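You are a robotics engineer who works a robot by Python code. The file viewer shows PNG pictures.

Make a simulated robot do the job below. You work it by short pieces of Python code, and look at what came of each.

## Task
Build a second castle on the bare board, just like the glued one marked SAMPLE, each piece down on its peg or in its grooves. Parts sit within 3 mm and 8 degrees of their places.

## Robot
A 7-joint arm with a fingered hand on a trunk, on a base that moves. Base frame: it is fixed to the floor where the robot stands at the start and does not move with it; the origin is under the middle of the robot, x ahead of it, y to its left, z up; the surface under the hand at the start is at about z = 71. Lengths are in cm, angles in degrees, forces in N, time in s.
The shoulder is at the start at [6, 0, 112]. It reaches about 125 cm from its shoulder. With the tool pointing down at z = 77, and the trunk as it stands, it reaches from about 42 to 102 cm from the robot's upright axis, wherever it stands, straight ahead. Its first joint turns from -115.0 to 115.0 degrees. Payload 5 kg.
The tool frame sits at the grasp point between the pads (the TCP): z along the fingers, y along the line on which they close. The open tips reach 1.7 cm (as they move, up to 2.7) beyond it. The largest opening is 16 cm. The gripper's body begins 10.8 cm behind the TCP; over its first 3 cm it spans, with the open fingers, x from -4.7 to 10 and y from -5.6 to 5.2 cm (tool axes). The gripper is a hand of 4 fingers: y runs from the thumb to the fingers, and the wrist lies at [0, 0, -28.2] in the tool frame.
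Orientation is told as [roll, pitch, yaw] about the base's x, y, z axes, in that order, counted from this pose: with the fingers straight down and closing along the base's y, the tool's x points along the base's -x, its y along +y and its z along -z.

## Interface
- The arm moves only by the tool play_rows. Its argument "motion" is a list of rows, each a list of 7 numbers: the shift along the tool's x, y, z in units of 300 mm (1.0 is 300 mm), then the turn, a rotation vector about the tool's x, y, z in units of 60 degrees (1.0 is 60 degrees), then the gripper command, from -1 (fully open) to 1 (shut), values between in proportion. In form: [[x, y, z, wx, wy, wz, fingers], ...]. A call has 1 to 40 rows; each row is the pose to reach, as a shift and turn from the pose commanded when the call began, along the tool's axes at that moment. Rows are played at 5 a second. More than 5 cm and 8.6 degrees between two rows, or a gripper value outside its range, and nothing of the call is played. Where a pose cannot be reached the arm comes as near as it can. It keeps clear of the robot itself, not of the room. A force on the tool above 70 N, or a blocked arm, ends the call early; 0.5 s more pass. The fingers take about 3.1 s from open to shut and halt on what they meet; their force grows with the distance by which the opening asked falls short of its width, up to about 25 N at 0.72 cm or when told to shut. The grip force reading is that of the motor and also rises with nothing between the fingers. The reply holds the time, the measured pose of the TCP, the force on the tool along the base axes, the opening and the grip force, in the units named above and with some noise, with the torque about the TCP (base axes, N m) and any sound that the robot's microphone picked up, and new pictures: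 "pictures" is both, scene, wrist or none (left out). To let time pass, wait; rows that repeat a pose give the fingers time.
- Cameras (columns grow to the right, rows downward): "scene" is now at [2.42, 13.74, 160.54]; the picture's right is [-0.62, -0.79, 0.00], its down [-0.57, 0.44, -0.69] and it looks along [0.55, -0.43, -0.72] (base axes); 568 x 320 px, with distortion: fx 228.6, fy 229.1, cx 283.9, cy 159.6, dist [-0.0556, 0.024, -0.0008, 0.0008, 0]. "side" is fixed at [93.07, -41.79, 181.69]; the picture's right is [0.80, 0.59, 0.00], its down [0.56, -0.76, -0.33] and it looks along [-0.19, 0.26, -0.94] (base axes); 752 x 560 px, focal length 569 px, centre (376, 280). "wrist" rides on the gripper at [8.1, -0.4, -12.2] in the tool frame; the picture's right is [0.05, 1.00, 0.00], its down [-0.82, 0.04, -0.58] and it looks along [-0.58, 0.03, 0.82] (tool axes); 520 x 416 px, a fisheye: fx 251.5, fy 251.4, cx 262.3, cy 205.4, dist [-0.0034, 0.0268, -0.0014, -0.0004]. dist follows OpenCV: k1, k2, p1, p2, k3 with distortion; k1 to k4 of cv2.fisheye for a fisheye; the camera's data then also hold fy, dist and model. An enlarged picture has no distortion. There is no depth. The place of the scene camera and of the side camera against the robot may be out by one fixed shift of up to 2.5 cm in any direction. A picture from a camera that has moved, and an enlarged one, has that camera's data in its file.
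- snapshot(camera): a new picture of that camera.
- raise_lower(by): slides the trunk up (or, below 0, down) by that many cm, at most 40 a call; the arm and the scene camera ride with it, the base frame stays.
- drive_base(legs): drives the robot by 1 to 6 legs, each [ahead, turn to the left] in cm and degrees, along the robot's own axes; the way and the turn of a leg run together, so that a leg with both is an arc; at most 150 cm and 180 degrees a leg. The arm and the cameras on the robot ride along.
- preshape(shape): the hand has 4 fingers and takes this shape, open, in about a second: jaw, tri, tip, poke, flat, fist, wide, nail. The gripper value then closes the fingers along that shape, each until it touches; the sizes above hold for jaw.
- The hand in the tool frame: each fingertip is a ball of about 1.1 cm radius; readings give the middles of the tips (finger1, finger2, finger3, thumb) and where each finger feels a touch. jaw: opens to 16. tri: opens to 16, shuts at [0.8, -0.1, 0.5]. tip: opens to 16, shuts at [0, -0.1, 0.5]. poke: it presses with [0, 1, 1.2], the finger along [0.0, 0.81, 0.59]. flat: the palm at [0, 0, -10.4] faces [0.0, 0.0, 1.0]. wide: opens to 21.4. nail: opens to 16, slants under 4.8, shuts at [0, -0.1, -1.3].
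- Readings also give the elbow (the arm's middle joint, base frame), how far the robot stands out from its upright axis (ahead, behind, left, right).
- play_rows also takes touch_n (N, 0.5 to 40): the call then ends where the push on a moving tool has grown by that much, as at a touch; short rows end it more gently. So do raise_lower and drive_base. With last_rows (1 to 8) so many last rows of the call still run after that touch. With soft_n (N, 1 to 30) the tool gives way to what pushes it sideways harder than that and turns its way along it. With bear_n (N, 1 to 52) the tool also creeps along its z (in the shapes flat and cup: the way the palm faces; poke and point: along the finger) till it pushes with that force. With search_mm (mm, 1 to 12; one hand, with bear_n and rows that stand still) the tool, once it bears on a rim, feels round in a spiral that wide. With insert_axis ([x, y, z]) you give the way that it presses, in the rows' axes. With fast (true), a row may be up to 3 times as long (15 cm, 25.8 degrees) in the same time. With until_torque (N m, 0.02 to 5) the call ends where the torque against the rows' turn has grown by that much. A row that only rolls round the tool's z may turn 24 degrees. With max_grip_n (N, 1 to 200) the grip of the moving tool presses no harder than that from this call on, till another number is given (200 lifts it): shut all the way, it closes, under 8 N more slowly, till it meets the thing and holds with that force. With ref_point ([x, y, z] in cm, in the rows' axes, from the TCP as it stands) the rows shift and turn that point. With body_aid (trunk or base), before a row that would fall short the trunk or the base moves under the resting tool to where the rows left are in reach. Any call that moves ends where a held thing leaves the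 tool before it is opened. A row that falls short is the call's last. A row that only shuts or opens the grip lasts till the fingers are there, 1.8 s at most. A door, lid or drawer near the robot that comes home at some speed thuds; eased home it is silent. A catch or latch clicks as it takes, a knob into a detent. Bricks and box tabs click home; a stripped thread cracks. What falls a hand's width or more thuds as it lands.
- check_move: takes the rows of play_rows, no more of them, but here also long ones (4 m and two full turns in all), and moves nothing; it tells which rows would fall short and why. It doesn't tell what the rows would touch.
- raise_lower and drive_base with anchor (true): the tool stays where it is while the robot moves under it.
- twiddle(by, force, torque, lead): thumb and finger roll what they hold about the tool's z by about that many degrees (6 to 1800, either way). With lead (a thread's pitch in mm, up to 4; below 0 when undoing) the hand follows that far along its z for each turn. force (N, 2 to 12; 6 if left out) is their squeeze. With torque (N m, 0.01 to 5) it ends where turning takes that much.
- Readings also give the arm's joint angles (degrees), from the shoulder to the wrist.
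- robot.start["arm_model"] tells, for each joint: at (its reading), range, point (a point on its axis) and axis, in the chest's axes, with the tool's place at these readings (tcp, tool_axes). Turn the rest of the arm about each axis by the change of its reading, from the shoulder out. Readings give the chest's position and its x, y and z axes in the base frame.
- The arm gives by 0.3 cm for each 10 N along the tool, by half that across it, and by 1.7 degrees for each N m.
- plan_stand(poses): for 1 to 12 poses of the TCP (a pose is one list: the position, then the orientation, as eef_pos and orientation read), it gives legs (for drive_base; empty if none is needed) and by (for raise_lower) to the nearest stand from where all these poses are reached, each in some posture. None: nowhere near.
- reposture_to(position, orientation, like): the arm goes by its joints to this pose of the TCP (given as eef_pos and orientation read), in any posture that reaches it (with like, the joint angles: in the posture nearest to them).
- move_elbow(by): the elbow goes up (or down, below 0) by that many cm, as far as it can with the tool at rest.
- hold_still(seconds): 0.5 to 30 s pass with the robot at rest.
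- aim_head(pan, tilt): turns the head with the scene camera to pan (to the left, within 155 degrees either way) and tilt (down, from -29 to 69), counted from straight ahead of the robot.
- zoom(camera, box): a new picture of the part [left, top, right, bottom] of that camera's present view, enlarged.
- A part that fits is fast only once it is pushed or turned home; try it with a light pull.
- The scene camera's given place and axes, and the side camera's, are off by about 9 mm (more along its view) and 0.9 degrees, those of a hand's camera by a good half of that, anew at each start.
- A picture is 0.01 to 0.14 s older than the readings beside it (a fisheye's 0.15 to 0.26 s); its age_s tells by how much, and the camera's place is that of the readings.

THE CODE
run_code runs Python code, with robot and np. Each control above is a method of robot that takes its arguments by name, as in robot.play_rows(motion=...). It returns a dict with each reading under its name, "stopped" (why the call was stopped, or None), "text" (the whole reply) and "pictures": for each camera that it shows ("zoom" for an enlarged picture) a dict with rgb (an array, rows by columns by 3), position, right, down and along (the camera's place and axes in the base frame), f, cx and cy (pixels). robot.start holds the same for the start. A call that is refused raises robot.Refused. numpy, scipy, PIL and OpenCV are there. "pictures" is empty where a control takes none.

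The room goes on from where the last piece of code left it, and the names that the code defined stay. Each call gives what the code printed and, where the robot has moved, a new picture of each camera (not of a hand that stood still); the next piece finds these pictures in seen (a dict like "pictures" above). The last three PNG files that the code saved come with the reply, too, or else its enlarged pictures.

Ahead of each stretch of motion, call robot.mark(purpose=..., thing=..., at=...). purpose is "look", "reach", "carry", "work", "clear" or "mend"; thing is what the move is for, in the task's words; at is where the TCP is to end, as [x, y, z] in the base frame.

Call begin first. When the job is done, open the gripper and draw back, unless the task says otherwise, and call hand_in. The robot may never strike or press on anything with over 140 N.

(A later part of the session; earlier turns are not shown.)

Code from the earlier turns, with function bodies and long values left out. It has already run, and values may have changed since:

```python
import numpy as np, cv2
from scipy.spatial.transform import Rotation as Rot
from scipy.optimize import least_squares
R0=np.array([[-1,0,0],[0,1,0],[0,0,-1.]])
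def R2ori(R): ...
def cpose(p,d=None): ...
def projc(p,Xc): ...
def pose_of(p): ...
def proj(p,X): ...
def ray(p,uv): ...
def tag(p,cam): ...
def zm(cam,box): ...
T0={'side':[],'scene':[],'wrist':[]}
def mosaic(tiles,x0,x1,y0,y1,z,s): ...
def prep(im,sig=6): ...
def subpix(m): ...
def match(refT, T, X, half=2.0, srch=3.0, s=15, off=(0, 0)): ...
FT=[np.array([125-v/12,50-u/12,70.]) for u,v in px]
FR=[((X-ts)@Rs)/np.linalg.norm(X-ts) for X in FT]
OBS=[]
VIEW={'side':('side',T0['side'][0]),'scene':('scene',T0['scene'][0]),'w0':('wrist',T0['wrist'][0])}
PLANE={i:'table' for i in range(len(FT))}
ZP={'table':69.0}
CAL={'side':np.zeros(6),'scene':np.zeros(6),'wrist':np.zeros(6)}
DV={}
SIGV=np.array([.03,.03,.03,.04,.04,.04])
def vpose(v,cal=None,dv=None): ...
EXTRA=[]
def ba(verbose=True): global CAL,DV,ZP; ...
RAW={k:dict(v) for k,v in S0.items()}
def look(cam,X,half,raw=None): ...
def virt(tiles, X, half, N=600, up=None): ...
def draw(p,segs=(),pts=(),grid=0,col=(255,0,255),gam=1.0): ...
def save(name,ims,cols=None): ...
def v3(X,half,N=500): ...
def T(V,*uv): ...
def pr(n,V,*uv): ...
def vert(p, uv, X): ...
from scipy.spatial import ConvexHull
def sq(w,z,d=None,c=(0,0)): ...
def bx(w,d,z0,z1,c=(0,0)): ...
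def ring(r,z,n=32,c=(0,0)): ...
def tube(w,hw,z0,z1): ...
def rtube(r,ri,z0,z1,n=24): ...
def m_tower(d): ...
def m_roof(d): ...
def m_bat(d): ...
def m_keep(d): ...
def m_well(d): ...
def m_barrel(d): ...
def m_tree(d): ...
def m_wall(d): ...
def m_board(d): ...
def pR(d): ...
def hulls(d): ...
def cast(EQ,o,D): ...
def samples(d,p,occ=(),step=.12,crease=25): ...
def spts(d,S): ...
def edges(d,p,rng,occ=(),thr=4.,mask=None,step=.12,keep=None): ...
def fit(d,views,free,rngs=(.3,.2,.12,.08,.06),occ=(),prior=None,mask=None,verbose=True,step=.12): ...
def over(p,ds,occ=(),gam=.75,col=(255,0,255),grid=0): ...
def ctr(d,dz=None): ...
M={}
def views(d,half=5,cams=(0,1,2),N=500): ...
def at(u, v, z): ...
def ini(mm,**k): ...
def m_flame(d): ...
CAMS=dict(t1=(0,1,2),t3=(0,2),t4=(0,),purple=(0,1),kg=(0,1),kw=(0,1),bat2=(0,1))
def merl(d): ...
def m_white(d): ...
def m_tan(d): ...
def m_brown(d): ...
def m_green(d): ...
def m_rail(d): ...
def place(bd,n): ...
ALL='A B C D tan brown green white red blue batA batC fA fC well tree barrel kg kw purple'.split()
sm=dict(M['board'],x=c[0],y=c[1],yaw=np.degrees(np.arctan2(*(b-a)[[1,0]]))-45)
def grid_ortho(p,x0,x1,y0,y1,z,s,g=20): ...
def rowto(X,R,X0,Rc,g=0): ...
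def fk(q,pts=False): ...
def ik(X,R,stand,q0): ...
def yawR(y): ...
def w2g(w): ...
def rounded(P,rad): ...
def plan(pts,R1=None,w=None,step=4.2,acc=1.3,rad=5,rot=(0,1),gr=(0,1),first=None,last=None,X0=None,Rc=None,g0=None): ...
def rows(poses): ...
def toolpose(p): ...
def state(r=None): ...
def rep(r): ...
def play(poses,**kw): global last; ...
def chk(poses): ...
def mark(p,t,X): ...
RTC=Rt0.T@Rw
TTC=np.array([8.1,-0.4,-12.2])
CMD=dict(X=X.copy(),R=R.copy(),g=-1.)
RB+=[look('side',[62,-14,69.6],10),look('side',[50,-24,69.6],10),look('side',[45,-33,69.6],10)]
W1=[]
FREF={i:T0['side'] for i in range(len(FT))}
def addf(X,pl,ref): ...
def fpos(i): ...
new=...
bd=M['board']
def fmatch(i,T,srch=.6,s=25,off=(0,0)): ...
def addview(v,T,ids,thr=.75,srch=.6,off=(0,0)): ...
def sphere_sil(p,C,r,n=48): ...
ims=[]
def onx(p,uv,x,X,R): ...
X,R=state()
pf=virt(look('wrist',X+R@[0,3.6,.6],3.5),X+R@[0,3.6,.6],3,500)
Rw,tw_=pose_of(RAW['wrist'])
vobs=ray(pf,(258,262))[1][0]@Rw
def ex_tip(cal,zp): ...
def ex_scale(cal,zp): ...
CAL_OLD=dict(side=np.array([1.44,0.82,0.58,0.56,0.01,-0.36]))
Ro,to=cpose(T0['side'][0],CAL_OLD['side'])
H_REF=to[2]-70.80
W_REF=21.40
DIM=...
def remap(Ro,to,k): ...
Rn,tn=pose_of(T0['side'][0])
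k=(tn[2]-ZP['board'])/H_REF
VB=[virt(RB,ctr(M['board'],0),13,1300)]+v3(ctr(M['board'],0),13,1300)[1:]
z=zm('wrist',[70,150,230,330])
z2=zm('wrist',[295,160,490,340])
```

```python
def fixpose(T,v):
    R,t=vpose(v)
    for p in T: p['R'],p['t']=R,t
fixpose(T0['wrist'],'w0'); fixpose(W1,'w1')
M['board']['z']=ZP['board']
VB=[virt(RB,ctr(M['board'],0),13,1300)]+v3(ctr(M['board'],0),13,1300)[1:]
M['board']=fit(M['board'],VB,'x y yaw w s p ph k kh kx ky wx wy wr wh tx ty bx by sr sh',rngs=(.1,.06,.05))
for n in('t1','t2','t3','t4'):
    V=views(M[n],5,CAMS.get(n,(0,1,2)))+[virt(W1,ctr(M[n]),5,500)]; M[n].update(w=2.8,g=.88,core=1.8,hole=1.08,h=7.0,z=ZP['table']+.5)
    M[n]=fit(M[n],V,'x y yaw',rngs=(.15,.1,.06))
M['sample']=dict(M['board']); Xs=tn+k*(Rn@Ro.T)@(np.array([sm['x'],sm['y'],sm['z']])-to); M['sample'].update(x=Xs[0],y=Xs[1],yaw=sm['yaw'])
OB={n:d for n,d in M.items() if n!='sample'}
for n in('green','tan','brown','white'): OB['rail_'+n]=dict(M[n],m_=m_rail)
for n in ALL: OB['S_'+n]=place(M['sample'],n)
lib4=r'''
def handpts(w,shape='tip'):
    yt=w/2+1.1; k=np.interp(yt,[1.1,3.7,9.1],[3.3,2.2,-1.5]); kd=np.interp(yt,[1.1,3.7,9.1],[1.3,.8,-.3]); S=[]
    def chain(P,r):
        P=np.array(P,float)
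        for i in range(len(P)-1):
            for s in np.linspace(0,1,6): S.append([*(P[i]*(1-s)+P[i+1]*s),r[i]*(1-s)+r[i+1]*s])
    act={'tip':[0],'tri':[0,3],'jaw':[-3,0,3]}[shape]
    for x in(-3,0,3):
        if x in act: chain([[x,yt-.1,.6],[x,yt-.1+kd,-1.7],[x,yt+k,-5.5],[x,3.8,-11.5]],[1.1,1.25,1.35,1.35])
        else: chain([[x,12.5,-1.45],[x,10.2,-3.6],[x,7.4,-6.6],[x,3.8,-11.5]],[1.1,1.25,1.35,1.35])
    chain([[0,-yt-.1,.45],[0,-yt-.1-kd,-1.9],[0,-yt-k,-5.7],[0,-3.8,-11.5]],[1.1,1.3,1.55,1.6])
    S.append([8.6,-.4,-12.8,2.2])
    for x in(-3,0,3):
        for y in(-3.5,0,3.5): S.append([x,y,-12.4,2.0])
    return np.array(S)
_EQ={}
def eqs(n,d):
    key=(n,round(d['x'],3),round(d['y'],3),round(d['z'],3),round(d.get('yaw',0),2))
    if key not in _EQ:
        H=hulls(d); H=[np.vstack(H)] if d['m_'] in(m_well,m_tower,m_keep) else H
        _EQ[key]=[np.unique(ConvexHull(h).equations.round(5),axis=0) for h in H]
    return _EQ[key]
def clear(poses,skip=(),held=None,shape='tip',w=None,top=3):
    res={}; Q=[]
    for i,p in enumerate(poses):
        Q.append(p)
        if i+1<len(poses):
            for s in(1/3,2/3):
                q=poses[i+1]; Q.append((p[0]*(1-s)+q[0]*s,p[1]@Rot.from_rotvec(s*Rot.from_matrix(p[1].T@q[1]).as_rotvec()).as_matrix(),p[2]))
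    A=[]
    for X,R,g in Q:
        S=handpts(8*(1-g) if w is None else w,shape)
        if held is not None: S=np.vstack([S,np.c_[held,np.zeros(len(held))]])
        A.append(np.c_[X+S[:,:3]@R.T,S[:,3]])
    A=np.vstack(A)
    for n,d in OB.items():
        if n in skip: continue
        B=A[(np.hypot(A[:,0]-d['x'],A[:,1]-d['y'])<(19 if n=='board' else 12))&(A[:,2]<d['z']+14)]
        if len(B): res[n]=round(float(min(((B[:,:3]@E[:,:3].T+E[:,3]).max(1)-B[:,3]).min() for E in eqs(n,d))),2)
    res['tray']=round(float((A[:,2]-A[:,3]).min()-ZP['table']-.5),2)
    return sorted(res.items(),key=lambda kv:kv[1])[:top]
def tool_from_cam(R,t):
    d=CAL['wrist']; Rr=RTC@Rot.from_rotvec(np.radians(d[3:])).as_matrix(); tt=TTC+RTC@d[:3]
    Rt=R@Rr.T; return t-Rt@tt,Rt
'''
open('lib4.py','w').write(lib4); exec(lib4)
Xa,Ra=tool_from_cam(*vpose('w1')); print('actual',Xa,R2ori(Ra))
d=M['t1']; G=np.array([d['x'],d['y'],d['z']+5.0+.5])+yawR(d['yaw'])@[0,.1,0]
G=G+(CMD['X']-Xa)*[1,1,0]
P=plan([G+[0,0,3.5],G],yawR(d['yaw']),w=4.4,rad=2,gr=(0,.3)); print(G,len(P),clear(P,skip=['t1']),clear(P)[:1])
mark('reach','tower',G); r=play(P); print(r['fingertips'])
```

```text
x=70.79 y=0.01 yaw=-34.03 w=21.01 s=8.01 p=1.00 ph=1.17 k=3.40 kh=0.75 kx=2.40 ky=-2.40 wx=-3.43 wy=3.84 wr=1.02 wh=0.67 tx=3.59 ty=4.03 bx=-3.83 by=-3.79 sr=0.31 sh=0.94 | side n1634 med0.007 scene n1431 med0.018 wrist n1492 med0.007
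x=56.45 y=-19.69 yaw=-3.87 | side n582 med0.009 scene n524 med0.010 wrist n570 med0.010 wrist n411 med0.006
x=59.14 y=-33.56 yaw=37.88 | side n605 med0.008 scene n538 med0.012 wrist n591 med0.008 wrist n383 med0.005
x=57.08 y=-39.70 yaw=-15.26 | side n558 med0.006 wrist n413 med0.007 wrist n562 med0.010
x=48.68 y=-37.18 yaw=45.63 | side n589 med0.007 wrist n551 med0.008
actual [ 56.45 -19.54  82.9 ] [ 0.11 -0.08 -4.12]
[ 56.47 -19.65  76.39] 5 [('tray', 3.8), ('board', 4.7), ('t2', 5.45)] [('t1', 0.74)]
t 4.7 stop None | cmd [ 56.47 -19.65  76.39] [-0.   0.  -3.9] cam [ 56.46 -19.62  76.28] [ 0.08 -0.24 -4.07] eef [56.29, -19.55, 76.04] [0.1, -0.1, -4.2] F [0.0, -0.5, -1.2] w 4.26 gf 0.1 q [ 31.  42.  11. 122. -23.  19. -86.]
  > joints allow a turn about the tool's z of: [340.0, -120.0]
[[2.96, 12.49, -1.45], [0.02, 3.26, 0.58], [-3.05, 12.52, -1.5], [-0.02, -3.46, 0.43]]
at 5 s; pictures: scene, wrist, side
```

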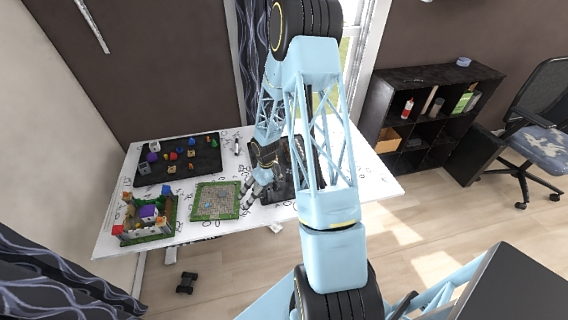

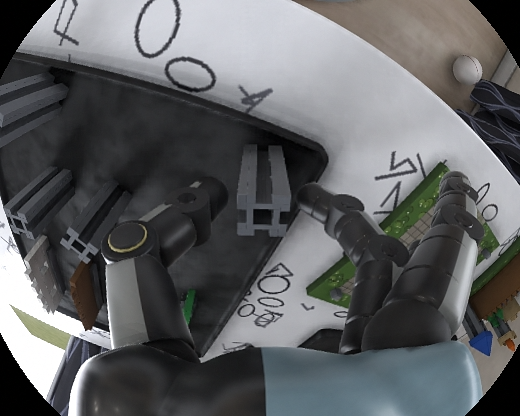

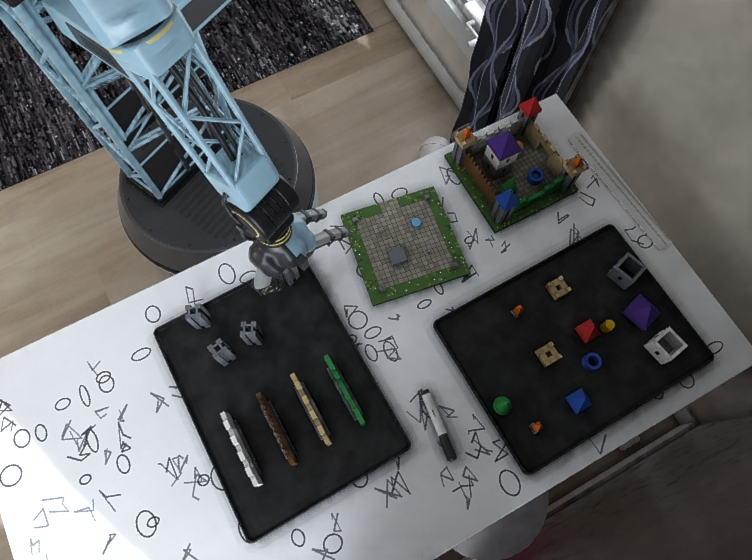

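```python
def wv(X,half=5,N=600,cam='wrist'):
    z=look(cam,X,half*1.15); return virt(z,X,half,N)
def inhand(d,XR=None):
    X,R=XR or tool_from_cam(*pose_of(RAW['wrist']))
    zc=np.array([0,0,d.get('zc',0)]); Rp=pR(d); base=np.array([d['x'],d['y'],d['z']])+zc-Rp@zc
    return R.T@(base-X),R.T@Rp
def fromhand(d,ih,XR=None):
    X,R=XR or tool_from_cam(*pose_of(RAW['wrist']))
    base=X+R@ih[0]; Rp=R@ih[1]; zc=np.array([0,0,d.get('zc',0)]); o=base-zc+Rp@zc
    yw,rx,ry=Rot.from_matrix(Rp).as_euler('zxy',degrees=True); return dict(d,x=o[0],y=o[1],z=o[2],yaw=yw,rx=rx,ry=ry)
def showih(ih): print('in hand: base',ih[0].round(2),'turn',Rot.from_matrix(R0@ih[1]).as_euler('xyz',degrees=True).round(1))
d=dict(M['t1'],rx=0,ry=0,zc=5.0); p0=wv(ctr(d),5)
d0=fit(d,[p0],'x y z yaw rx ry',rngs=(.3,.2,.1,.05)); showih(inhand(d0))
r=play([(CMD['X'],CMD['R'],w2g(w)) for w in(3.8,3.2,2.6,2.0,1.5,1.5)],max_grip_n=14); print(r['fingertips'])
p1=wv(ctr(d),5); d1=fit(d0,[p1],'x y z yaw rx ry',rngs=(.3,.2,.1,.05)); showih(inhand(d1))
save('a',[over(p0,d0),over(p1,d1)])
```

```text
x=56.51 y=-19.63 z=70.87 yaw=-3.85 rx=-0.10 ry=-0.30 | wrist n390 med0.004
in hand: base [-0.05 -0.02  5.4 ] turn [-0.2 -0.1  0.2]
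t 7.0 stop None | cmd [ 56.47 -19.65  76.39] [-0.   0.  -3.9] cam [ 56.43 -19.64  76.29] [ 0.07 -0.29 -4.06] eef [56.26, -19.58, 76.06] [0.1, -0.1, -4.2] F [0.4, 0.4, 0.5] w 2.7 gf 13.5 q [ 31.  42.  11. 122. -23.  19. -86.]
  > mean force: [0.11, -0.13, 0.18]
  > touch: [-, [-0.06, 1.34, 0.53], -, [-0.02, -1.55, 0.31]]
  > joints allow a turn about the tool's z of: [340.0, -120.0]
[[2.98, 10.58, 0.01], [0.05, 2.0, 0.52], [-3.04, 10.52, 0.02], [-0.03, -2.49, 0.31]]
x=56.44 y=-19.71 z=70.97 yaw=-4.16 rx=-0.48 ry=-0.80 | wrist n386 med0.004
in hand: base [-0.06 -0.11  5.32] turn [-0.5 -0.5 -0.1]
at 7 s; pictures: scene, wrist, side, a.png
```

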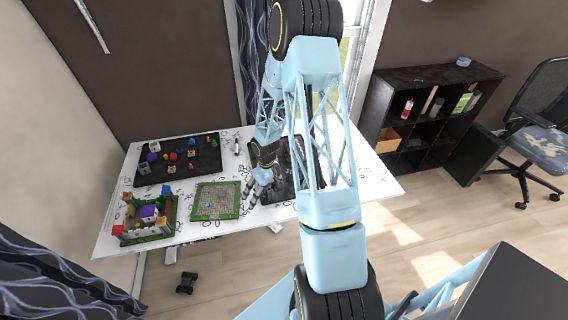

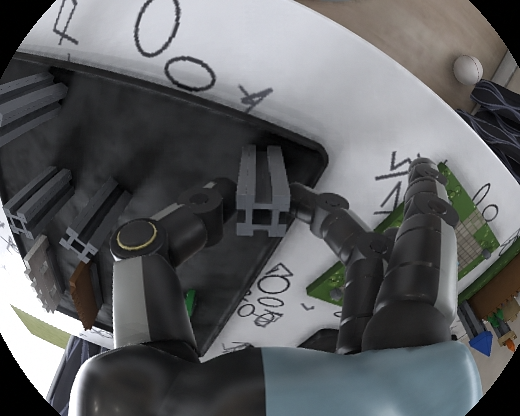

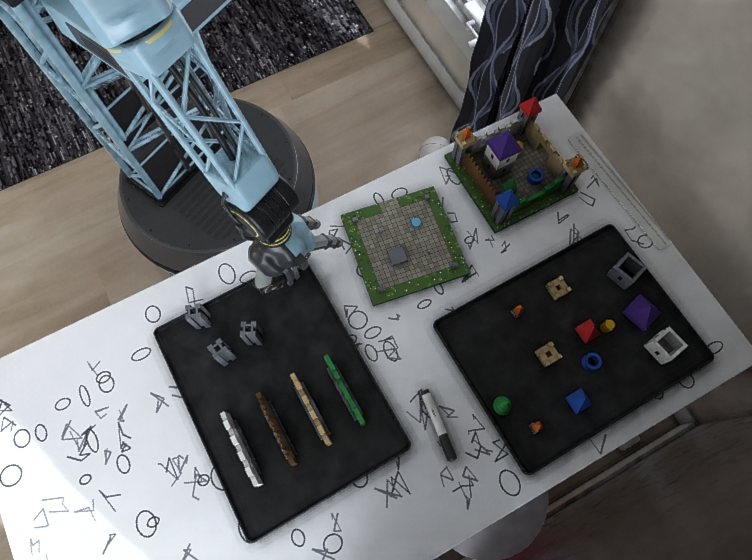

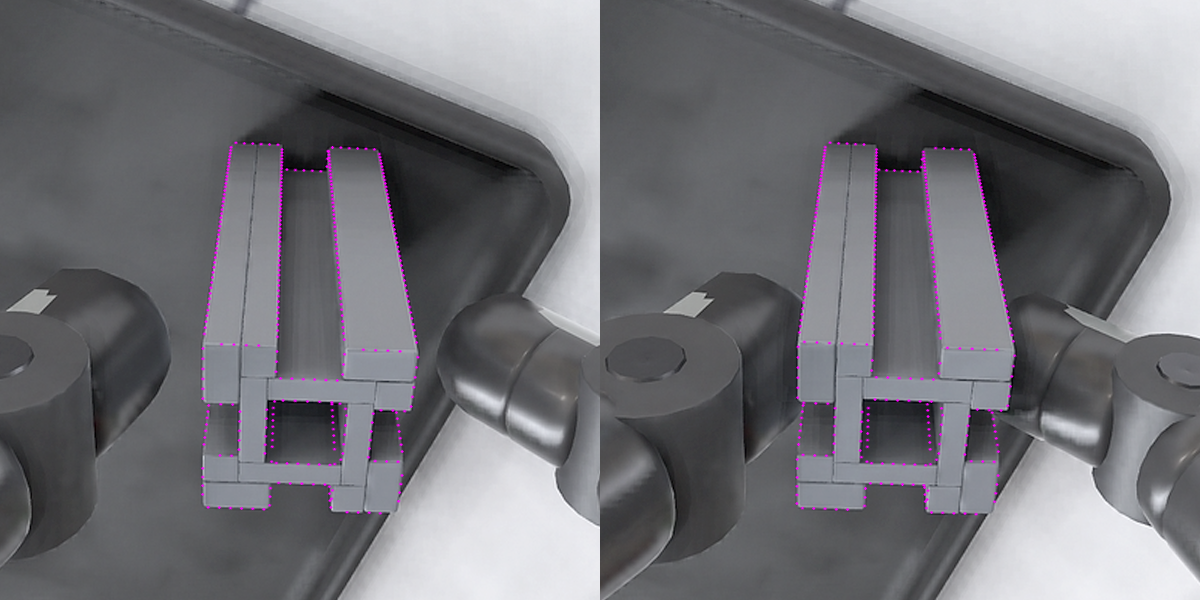

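```python
lib4=lib4.replace("else: chain([[x,12.5,-1.45],[x,10.2,-3.6],[x,7.4,-6.6],[x,3.8,-11.5]],[1.1,1.25,1.35,1.35])",
"else:\n            chain([[x,12.5,-1.45],[x,10.2,-3.6],[x,7.4,-6.6],[x,3.8,-11.5]],[1.1,1.25,1.35,1.35]); chain([[x,10.4,.1],[x,9.0,-2.4],[x,7.0,-6.2],[x,3.8,-11.5]],[1.1,1.25,1.35,1.35])")
exec(lib4)
HELD={}
def hold(n,d):
    HELD.update(n=n,d=d,ih=inhand(d)); OB.pop(n,None); showih(HELD['ih'])
def heldpts():
    d=HELD['d']; V=np.vstack(d['m_'](d)); 
    if len(V)>100: V=V[::3]
    if 'L' in d: V=np.vstack([V,[[s,0,0] for s in np.linspace(-7,7,15)]])
    if d.get('peg'): V=np.vstack([V,sq(d['pegw'],-d['peg'])])
    return HELD['ih'][0]+V@HELD['ih'][1].T
def tool_for(tg,dz,yaw,ih=None,level=True):
    # tool pose (world) that puts the held part dz over its place; yaw = wanted tool yaw, roughly
    ih=ih or HELD['ih']; Rt=yawR(yaw); Rp=Rt@ih[1]; yp=np.degrees(np.arctan2(Rp[1,0],Rp[0,0]))
    sym=HELD['d'].get('sym',90)
    yw=yp if sym==0 else tg['yaw']+sym*round((yp-tg['yaw'])/sym)
    Rg=Rot.from_euler('z',yw,degrees=True).as_matrix()@ih[1].T if level else yawR(yaw+yw-yp)
    return np.array([tg['x'],tg['y'],tg['z']+dz])-Rg@ih[0],Rg
hold('t1',d1)
tg=place(M['board'],'B'); H,Rg=tool_for(tg,1.9,56); X0=CMD['X']
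P=plan([X0+[0,0,5.0],H+[0,0,3],H],Rg,rad=4,rot=(.1,.9)); print(H,R2ori(Rg),len(P),chk(P),clear(P[1:],held=heldpts(),w=2.7,top=5))
mark('carry','tower',H-[0,0,1.9]); r=play(P)
```

```text
in hand: base [-0.06 -0.11  5.32] turn [-0.5 -0.5 -0.1]
[81.86  2.19 78.81] [ 0.5   0.53 56.07] 14 every row is in reach [('board', 0.73), ('tray', 2.59), ('S_blue', 6.04), ('t2', 6.11), ('S_B', 6.34)]
t 10.2 stop None | cmd [81.86  2.19 78.81] [ 0.5  0.5 56.1] cam [81.87  2.29 78.58] [ 0.58  0.63 55.97] eef [81.75, 2.21, 78.56] [0.5, 0.5, 55.9] F [-0.7, -0.1, -0.1] w 2.71 gf 13.9 q [  17.   57.   30.   86.  -35.   47. -121.]
  > touch: [-, [-0.01, 1.33, 0.49], -, [-0.03, -1.52, 0.26]]
  > joints allow a turn about the tool's z of: [360.0, -70.0]
at 10 s; pictures: scene, wrist, side
```

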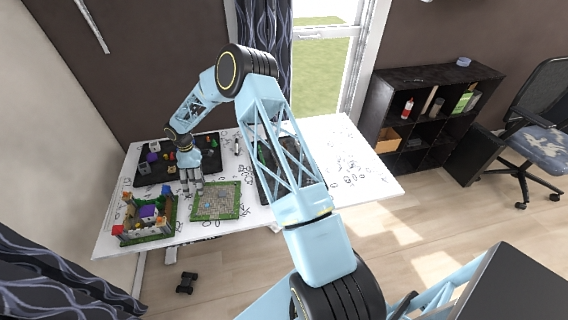

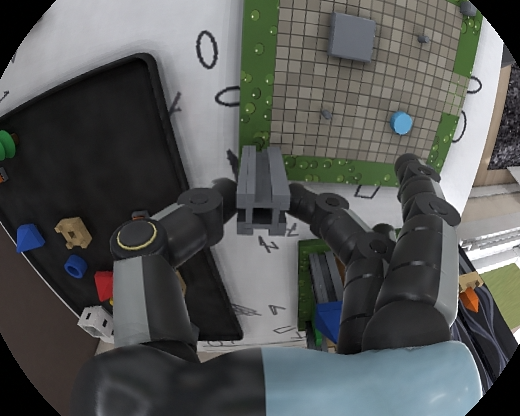

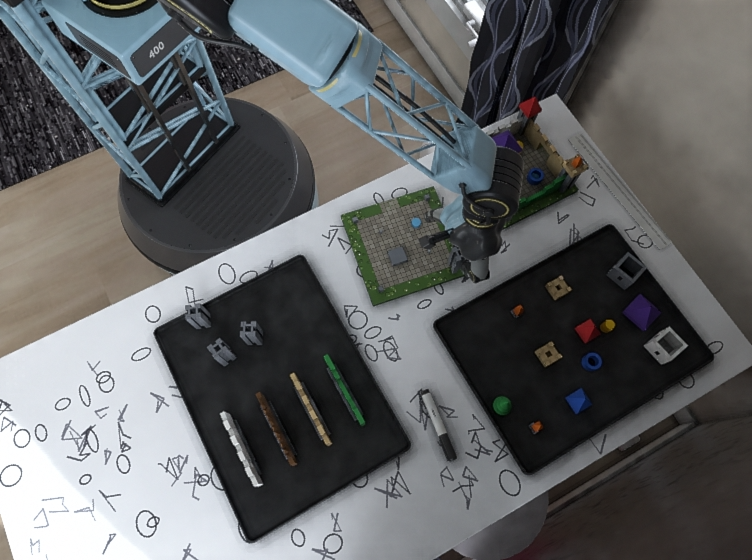

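```python
def shoot(ids,bw=100,bh=90):
    raw=RAW['wrist']; R,t=pose_of(raw); U=[]
    for i in ids:
        X=fpos(i); Xc=(X-t)@R
        if Xc[2]<3 or np.linalg.norm(Xc)>55: continue
        u=proj(raw,X)[0]
        if 20<u[0]<500 and 12<u[1]<335 and np.hypot(u[0]-262,u[1]-205)<255: U.append((i,u,1.9*251/np.linalg.norm(Xc)))
    T=[]; todo=list(U)
    while todo:
        best=None
        for i,u,m in todo:
            for ox in(-1,0,1):
                for oy in(-1,0,1):
                    c=u+[ox*max(0,bw/2-m),oy*max(0,bh/2-m)]
                    cov=[q for q in todo if q[0]==i or(abs(q[1][0]-c[0])<=bw/2-q[2]+.01 and abs(q[1][1]-c[1])<=bh/2-q[2]+.01)]
                    if best is None or len(cov)>len(best[1]): best=(c,cov)
        c,cov=best; todo=[q for q in todo if q[0] not in[a[0] for a in cov]]
        T.append(zm('wrist',[max(0,c[0]-bw/2),max(0,c[1]-bh/2),min(520,c[0]+bw/2),min(416,c[1]+bh/2)]))
    return T,[q[0] for q in U]
def pnp(ob,R,t,prior=1e-2):
    P=np.array([fpos(i) for i,v in ob]); rays=np.array([v for i,v in ob])
    def un(x): return Rot.from_rotvec(np.radians(x[3:])).as_matrix()@R,t+x[:3]
    def f(x):
        Rn,tn=un(x); Xc=(P-tn)@Rn; return np.r_[(Xc-rays*np.sum(Xc*rays,1,keepdims=True)).ravel(),x*prior]
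    s=least_squares(f,np.zeros(6),loss='cauchy',f_scale=.15); s=least_squares(f,s.x,loss='cauchy',f_scale=.02)
    e=np.linalg.norm(s.fun[:-6].reshape(-1,3),axis=1); return un(s.x),s.x,e
NV=[1]; WOFF=np.zeros(3)
def reg(ids=None,srch=.45,keep=True,thr=.7):
    ids=range(len(FT)) if ids is None else ids
    RAW['wrist'].pop('R',None); RAW['wrist'].pop('t',None)
    R,t=pose_of(RAW['wrist']); t=t+WOFF; RAW['wrist']['R'],RAW['wrist']['t']=R,t
    T,vis=shoot(ids); ob=[]
    for p in T: p['R'],p['t']=R,t
    for i in vis:
        r=fmatch(i,T,srch)
        if r and r[0]>thr: ob.append((i,r[1]))
    (Rn,tn),x,e=pnp(ob,R,t); ob=[o for o,k in zip(ob,e) if k<.05]
    print('reg',len(T),'tiles',len(ob),'of',len(e),'marks, med %.3f'%np.median(e),'shift',(x+np.r_[WOFF,0,0,0]).round(2))
    if keep:
        NV[0]+=1; v='w%d'%NV[0]; VIEW[v]=('wrist',{k:T[0][k] for k in('position','right','down','along')}); OBS.extend((i,v,r) for i,r in ob)
    RAW['wrist']['R'],RAW['wrist']['t']=Rn,tn
    for p in T: p['R'],p['t']=Rn,tn
    return T
def wv(X,half=5,N=600,cam='wrist'):
    z=look(cam,X,half*1.15)
    if 'R' in RAW[cam]: z['R'],z['t']=RAW[cam]['R'],RAW[cam]['t']
    return virt(z,X,half,N,up=(0,0,1) if cam=='scene' else None)
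def err(d,tg):
    sym=d.get('sym',90); zc=np.array([0,0,d.get('zc',0)]); base=np.array([d['x'],d['y'],d['z']])+zc-pR(d)@zc
    e=base-[tg['x'],tg['y'],tg['z']]; dy=(d['yaw']-tg['yaw']+sym/2)%sym-sym/2 if sym else 0
    print('base off by',e.round(3),'yaw %.2f tilt %.2f %.2f'%(dy,d.get('rx',0),d.get('ry',0))); return e
Tt=reg()
d=fromhand(HELD['d'],HELD['ih']); pw=wv(ctr(d),5); ps=wv(ctr(d),5,cam='side'); ph=wv(ctr(d),5,cam='scene')
d2=fit(d,[pw],'x y z yaw rx ry',rngs=(.3,.2,.1,.05)); showih(inhand(d2)); err(d2,tg)
save('a',[over(p,[d2,M['board']],occ=[d2]) for p in(pw,ps,ph)])
```

```text
reg 11 tiles 9 of 10 marks, med 0.010 shift [ 0.55 -0.58  0.29  0.06  0.3   0.06]
x=82.41 y=1.71 z=73.48 yaw=56.04 rx=0.80 ry=-0.26 | wrist n396 med0.005
in hand: base [-0.16 -0.12  5.37] turn [-0.6 -1.6  0. ]
base off by [ 0.52 -0.38  1.9 ] yaw 0.07 tilt 0.80 -0.26
at 10 s; pictures: a.png
```

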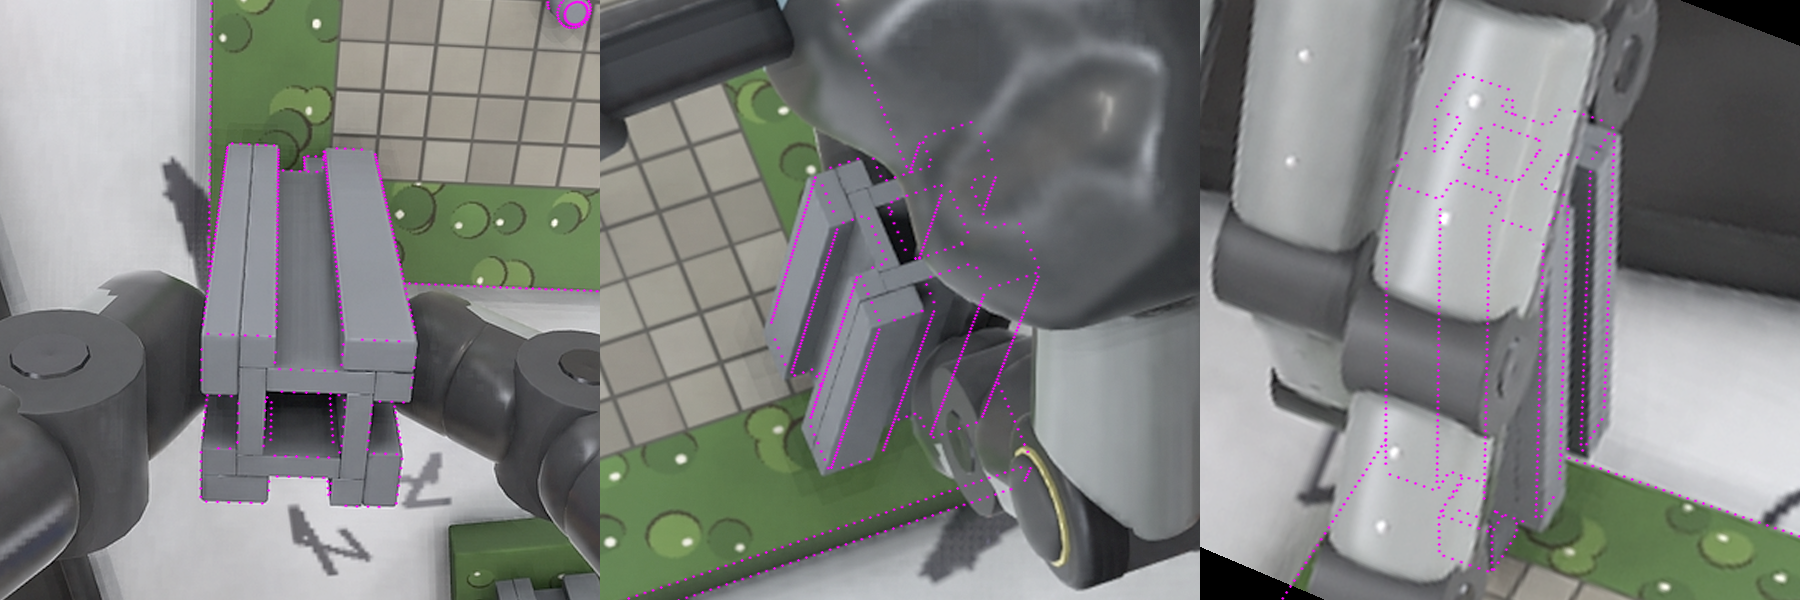

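```python
def rereg(T,ids=None,srch=.4,thr=.7,v=None):
    R,t=T[0]['R'],T[0]['t']; ob=[]
    for i in (range(len(FT)) if ids is None else ids):
        r=fmatch(i,T,srch)
        if r and r[0]>thr: ob.append((i,r[1]))
    (Rn,tn),x,e=pnp(ob,R,t); ob=[o for o,k in zip(ob,e) if k<.05]
    print('rereg',len(ob),'of',len(e),'marks, med %.3f'%np.median(e),'shift',x.round(2))
    if v: OBS[:]=[o for o in OBS if o[1]!=v]+[(i,v,r) for i,r in ob]
    RAW['wrist']['R'],RAW['wrist']['t']=Rn,tn
    for p in T: p['R'],p['t']=Rn,tn
    return ob
ob=rereg(Tt,v='w2')
pw=wv(ctr(d2),5)
d2=fit(d2,[pw],'x y z yaw rx ry',rngs=(.2,.1,.05)); err(d2,tg)
def boxmask(u0,v0,u1,v1,cam):
    return lambda p,uv,P: np.ones(len(uv),bool) if p['cam']!=cam else (uv[:,0]>u0)&(uv[:,0]<u1)&(uv[:,1]>v0)&(uv[:,1]<v1)
d3=fit(d2,[pw,ps],'x y z yaw rx ry',rngs=(.2,.1,.05),mask=boxmask(150,150,315,500,'side')); err(d3,tg); showih(inhand(d3))
d4=fit(d2,[ps],'x y',rngs=(.2,.1,.05),mask=boxmask(150,150,315,500,'side'))
save('a',[over(p,[d3,M['board']],occ=[d3]) for p in(pw,ps)])
import copy; CALb=copy.deepcopy((CAL,DV,ZP,FT)); ba()
```

```text
rereg 22 of 22 marks, med 0.003 shift [-0.06 -0.    0.04 -0.05 -0.15 -0.06]
x=82.39 y=1.69 z=73.53 yaw=56.00 rx=0.73 ry=-0.39 | wrist n398 med0.005
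base off by [ 0.5  -0.41  1.95] yaw 0.03 tilt 0.73 -0.39
x=82.33 y=1.60 z=73.67 yaw=55.88 rx=0.88 ry=-0.44 | wrist n391 med0.009 side n272 med0.006
base off by [ 0.45 -0.49  2.08] yaw -0.09 tilt 0.88 -0.44
in hand: base [-0.05 -0.12  5.24] turn [-0.6 -1.7 -0.1]
x=82.35 y=1.54 | side n335 med0.008
side 56 rms 0.006 max 0.017 []
scene 41 rms 0.013 max 0.060 []
w0 40 rms 0.008 max 0.017 [ 0.03  0.04 -0.14 -0.04 -0.03 -0.02]
w1 19 rms 0.006 max 0.015 [-0.05  0.   -0.06 -0.01 -0.01  0.03]
w2 22 rms 0.006 max 0.012 [ 0.02 -0.04  0.21 -0.01  0.07  0.  ]
side [ 0.73  0.12  1.49  0.56 -0.1  -0.59] +- [0.25 0.14 0.25 0.05 0.08 0.2 ]
scene [-0.72  0.38  1.09  0.9   0.5   0.06] +- [0.19 0.15 0.23 0.02 0.15 0.15]
wrist [-0.33 -0.27 -1.19 -0.17  0.43 -0.22] +- [0.07 0.11 0.22 0.04 0.13 0.17]
{'table': 70.865, 'board': 72.057} [0.22 0.22]
at 10 s; pictures: a.png
```

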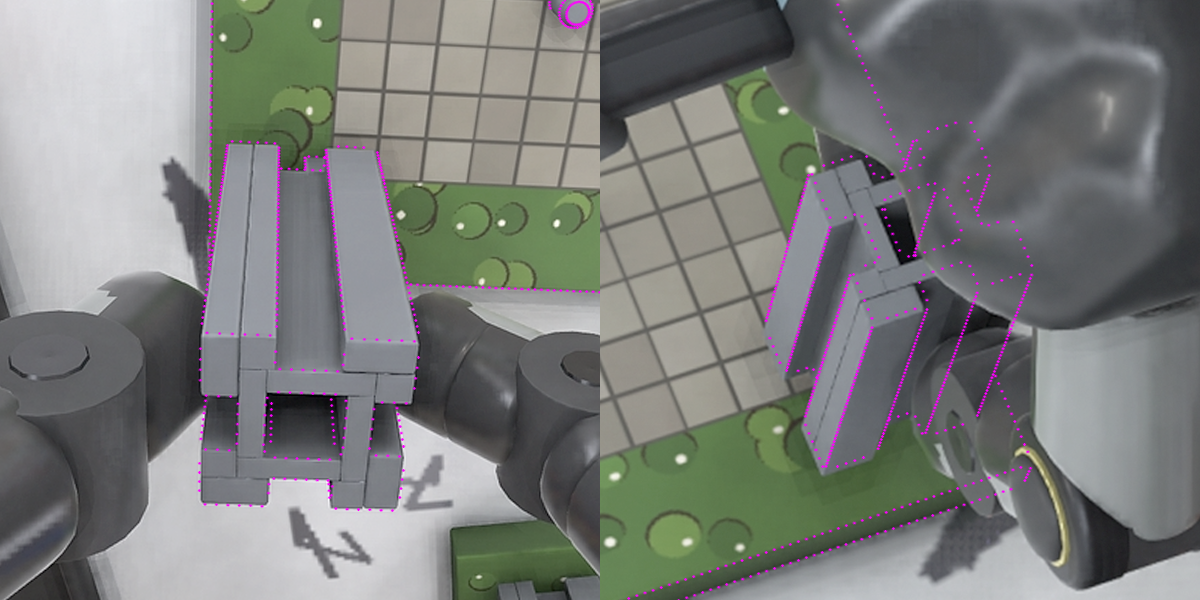

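```python
CAL,DV,ZP,FT=copy.deepcopy(CALb)
print(ZP, RAW['wrist']['position'], RAW['wrist']['age_s'])
for i in range(2):
    s=robot.snapshot(camera='wrist')['pictures']['wrist']; print(s['position'],s['age_s'])
pw2=wv(ctr(d2),4.5,900); ps2=wv(ctr(d2),4.5,900,cam='side')
mk=boxmask(200,200,470,800,'side')
a=fit(d2,[pw2],'x y z yaw rx ry',rngs=(.1,.05,.03),step=.06); err(a,tg)
b=fit(d2,[pw2],'x y yaw rx ry w h g core hole',rngs=(.1,.05,.03),step=.06)
c=fit(d3,[pw2,ps2],'x y z yaw rx ry w h g core hole',rngs=(.1,.05,.03),step=.06,mask=mk); err(c,tg)
e=fit(d3,[ps2],'x y yaw rx ry',rngs=(.1,.05,.03),step=.06,mask=mk); err(e,tg)
bb=fit(M['board'],[wv(ctr(M['board'],0),13,1200,cam='side')],'x y yaw',rngs=(.1,.05))
save('a',[over(p,[c],gam=.7) for p in(pw2,ps2)])
```

```text
{'table': np.float64(70.39214200914995), 'board': np.float64(71.58407054057102)} [77.85 -4.6  90.86] 0.231
[77.85 -4.6  90.86] 0.231
[77.85 -4.6  90.86] 0.231
x=82.38 y=1.68 z=73.54 yaw=55.96 rx=0.77 ry=-0.41 | wrist n826 med0.005
base off by [ 0.5  -0.41  1.95] yaw -0.01 tilt 0.77 -0.41
x=82.39 y=1.70 yaw=55.91 rx=0.70 ry=-0.37 w=2.80 h=6.99 g=0.90 core=1.81 hole=1.09 | wrist n814 med0.003
x=82.32 y=1.57 z=73.78 yaw=56.08 rx=0.94 ry=-0.48 w=2.76 h=6.93 g=0.88 core=1.78 hole=1.07 | wrist n836 med0.004 side n551 med0.007
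base off by [ 0.44 -0.51  2.2 ] yaw 0.11 tilt 0.94 -0.48
x=82.37 y=1.49 yaw=55.75 rx=0.95 ry=-0.45 | side n642 med0.005
base off by [ 0.49 -0.59  2.08] yaw -0.22 tilt 0.95 -0.45
x=70.80 y=0.00 yaw=-34.03 | side n1437 med0.007
at 10 s; pictures: a.png
```

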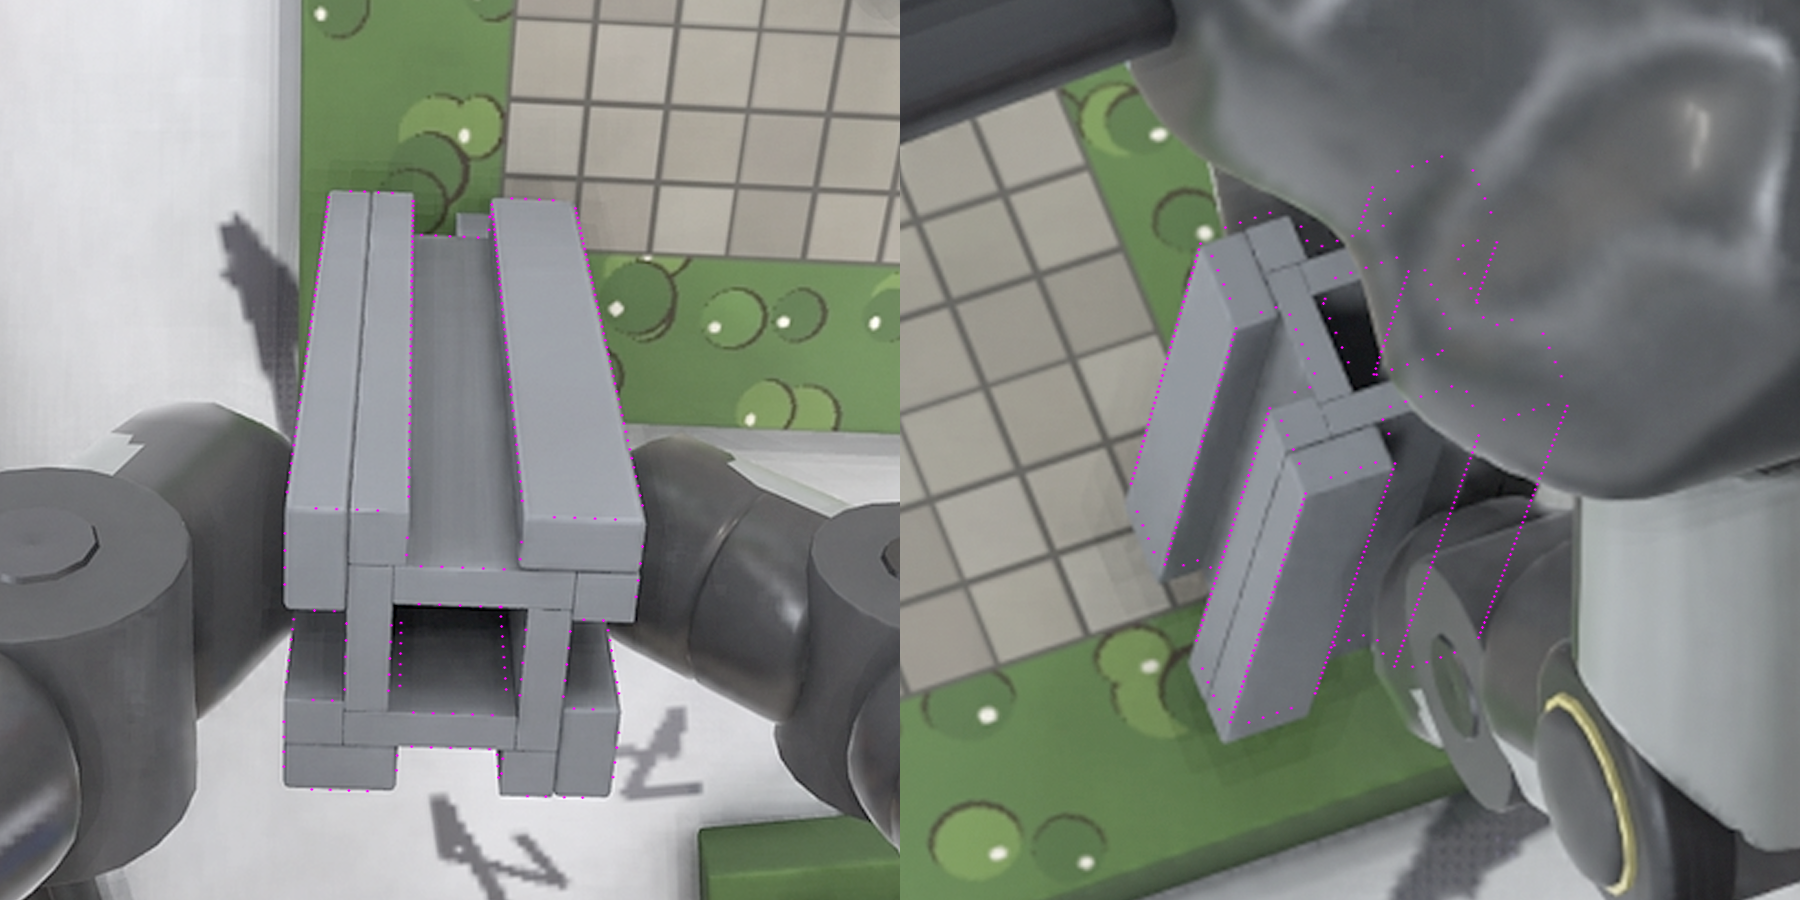

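```python
def corr(d,tg,dz,tilt=1.0):
    # commanded pose that brings the measured part d to dz over its place
    sym=d.get('sym',90); zc=np.array([0,0,d.get('zc',0)]); Rp=pR(d); base=np.array([d['x'],d['y'],d['z']])+zc-Rp@zc
    yw=d['yaw'] if not sym else tg['yaw']+sym*round((d['yaw']-tg['yaw'])/sym)
    Q=pR(dict(yaw=yw,rx=d.get('rx',0)*(1-tilt),ry=d.get('ry',0)*(1-tilt)))@Rp.T
    Xa,Ra=tool_from_cam(*pose_of(RAW['wrist']))
    Xn=np.array([tg['x'],tg['y'],tg['z']+dz])+Q@(Xa-base)
    return CMD['X']+(Xn-Xa),Q@CMD['R']
def still(P,n=2): return P+[P[-1]]*n
dd=dict(d2,x=d2['x']-.02,z=d2['z']-.28)
X1,R1=corr(dd,tg,1.5); print(X1-CMD['X'],R2ori(R1))
r=play(still(plan([X1],R1)))
WOFF=np.array([.5,-.58,.05])
Tt=reg()
d=fromhand(HELD['d'],inhand(d2,tool_from_cam(*pose_of(pw2))) if False else HELD['ih']); pw=wv(ctr(d),4.5,900); ps=wv(ctr(d),4.5,900,cam='side')
d2=fit(d,[pw],'x y z yaw rx ry',rngs=(.3,.2,.1,.05),step=.06); showih(inhand(d2)); err(d2,tg)
e=fit(d2,[ps],'x y',rngs=(.1,.05,.03),step=.06,mask=mk); err(e,tg)
save('a',[over(p,[d2,M['board']],occ=[d2],gam=.7) for p in(pw,ps)])
```

```text
[-0.44  0.48 -0.17] [ 0.41  1.36 56.04]
t 11.2 stop None | cmd [81.42  2.67 78.64] [ 0.4  1.4 56. ] cam [81.54  2.61 78.55] [ 0.5   1.01 55.95] eef [81.22, 2.79, 78.39] [0.6, 1.0, 55.8] F [0.8, -0.9, -0.9] w 2.71 gf 13.9 q [  17.   57.   29.   86.  -35.   47. -120.]
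  > mean force: [0.28, 0.05, -0.88]
  > touch: [-, [0.02, 1.27, 0.52], -, [0.0, -1.54, 0.33]]
  > joints allow a turn about the tool's z of: [350.0, -70.0]
reg 11 tiles 17 of 17 marks, med 0.005 shift [ 0.32 -0.45  0.06  0.07  0.08 -0.04]
x=81.91 y=2.14 z=73.25 yaw=55.93 rx=0.47 ry=-0.34 | wrist n850 med0.005
in hand: base [-0.15 -0.12  5.37] turn [-0.6 -1.6  0. ]
base off by [0.02 0.02 1.66] yaw -0.05 tilt 0.47 -0.34
x=81.91 y=2.15 | side n647 med0.005
base off by [0.02 0.03 1.66] yaw -0.05 tilt 0.47 -0.34
at 11 s; pictures: scene, wrist, side, a.png
```

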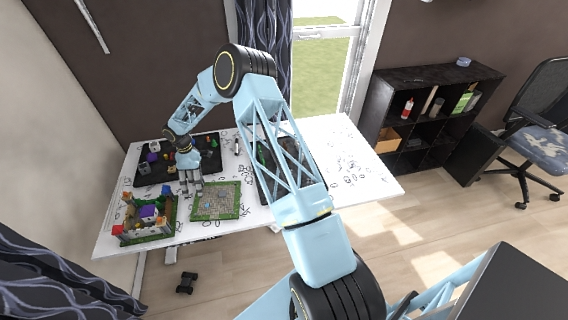

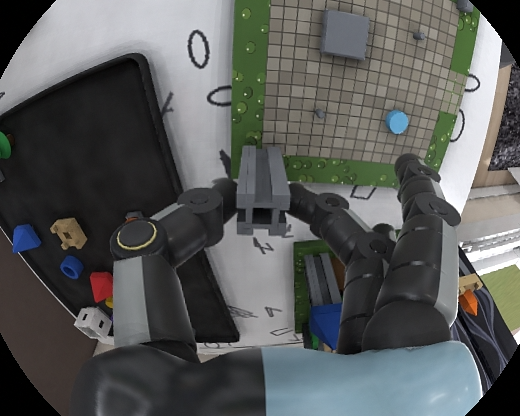

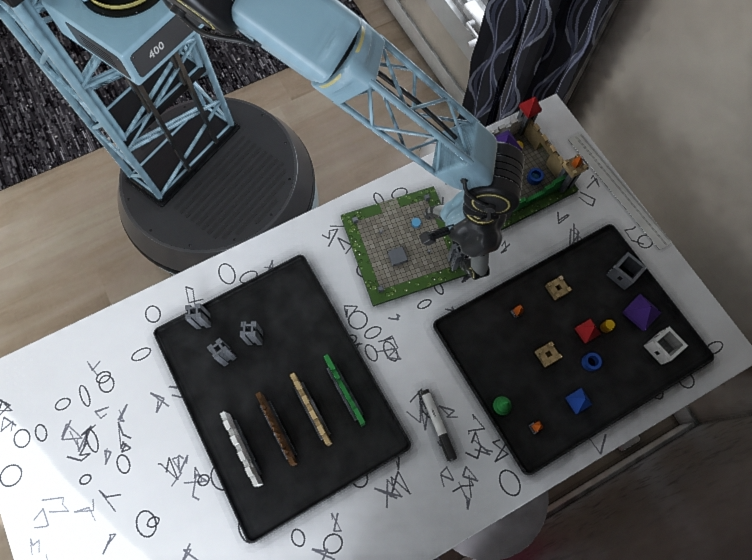

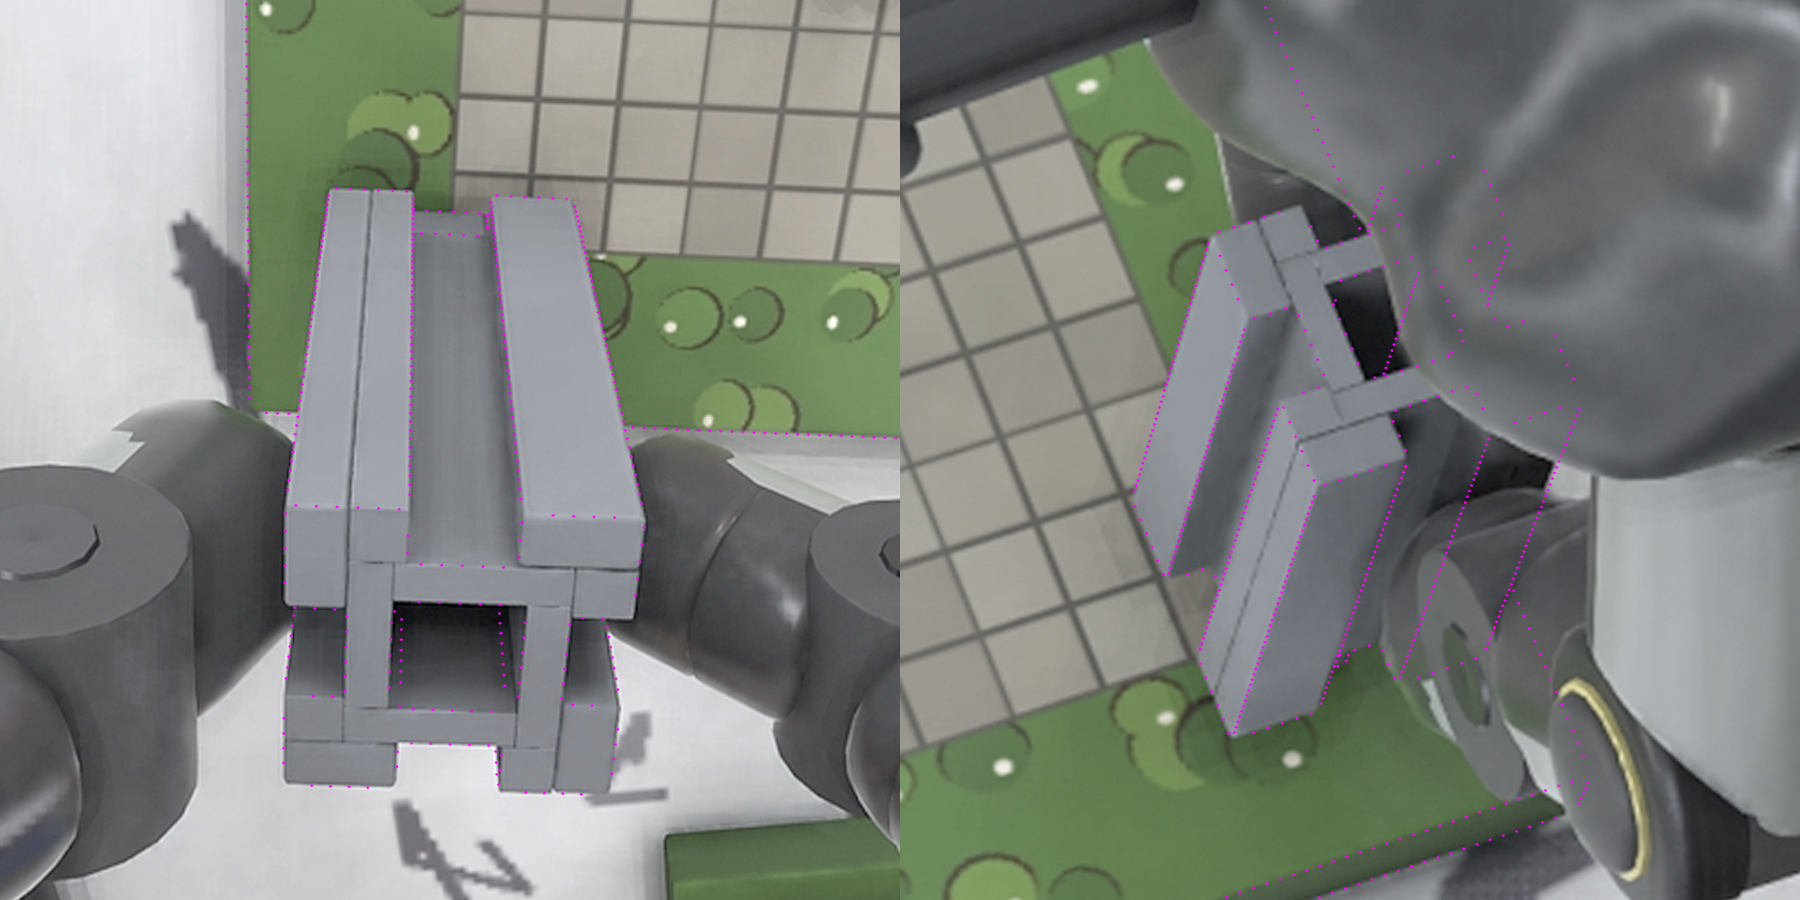

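```python
def insert(d,tg,over=.25,touch=7,tilt=0.,lead=None,**kw):
    e=err(d,tg); h=e[2]; X1,R1=corr(d,tg,h,tilt); X0,R00=CMD['X'],CMD['R']
    P=[]; z=0.
    if lead: P+=[(X1-[0,0,lead],R1,CMD['g'])]; z=lead
    while z<h+over-1e-6:
        rem=h+over-z; z+=min(rem,float(np.clip(rem*.35,.14,.45))); P.append((X1-[0,0,z],R1,CMD['g']))
    r=play(still(P,1),touch_n=touch,**kw); return r
mark('work','tower',CMD['X']-[0,0,1.7])
r=insert(d2,tg)
Tt=reg(keep=False)
d=fromhand(HELD['d'],inhand(d2,XRh) if False else HELD['ih']); pw=wv(ctr(d),4.5,900); ps=wv(ctr(d),4.5,900,cam='side')
d3=fit(d,[pw],'x y z yaw rx ry',rngs=(.3,.2,.1,.05),step=.06); showih(inhand(d3)); err(d3,tg)
save('a',[over(p,[d3,M['board']],occ=[d3],gam=.7) for p in(pw,ps)])
```

```text
base off by [0.02 0.02 1.66] yaw -0.05 tilt 0.47 -0.34
t 13.0 stop None | cmd [81.4   2.65 76.73] [ 0.4  1.4 56.1] cam [81.6   2.69 76.82] [ 0.44  0.95 56.  ] eef [81.27, 2.87, 76.73] [0.6, 1.0, 55.9] F [-0.6, -0.3, 4.3] w 2.71 gf 14.2 q [  16.   58.   29.   86.  -35.   46. -119.]
  > touch: [-, [0.04, 1.3, 0.5], -, [-0.09, -1.44, 0.34]]
  > joints allow a turn about the tool's z of: [350.0, -70.0]
reg 11 tiles 16 of 16 marks, med 0.004 shift [ 0.26 -0.48  0.04  0.08  0.14 -0.05]
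x=81.89 y=2.20 z=71.54 yaw=55.98 rx=-0.00 ry=0.04 | wrist n847 med0.005
in hand: base [-0.1  -0.11  5.31] turn [-0.6 -0.9  0. ]
base off by [-0.03  0.03 -0.04] yaw 0.01 tilt -0.00 0.04
at 13 s; pictures: scene, wrist, side, a.png
```

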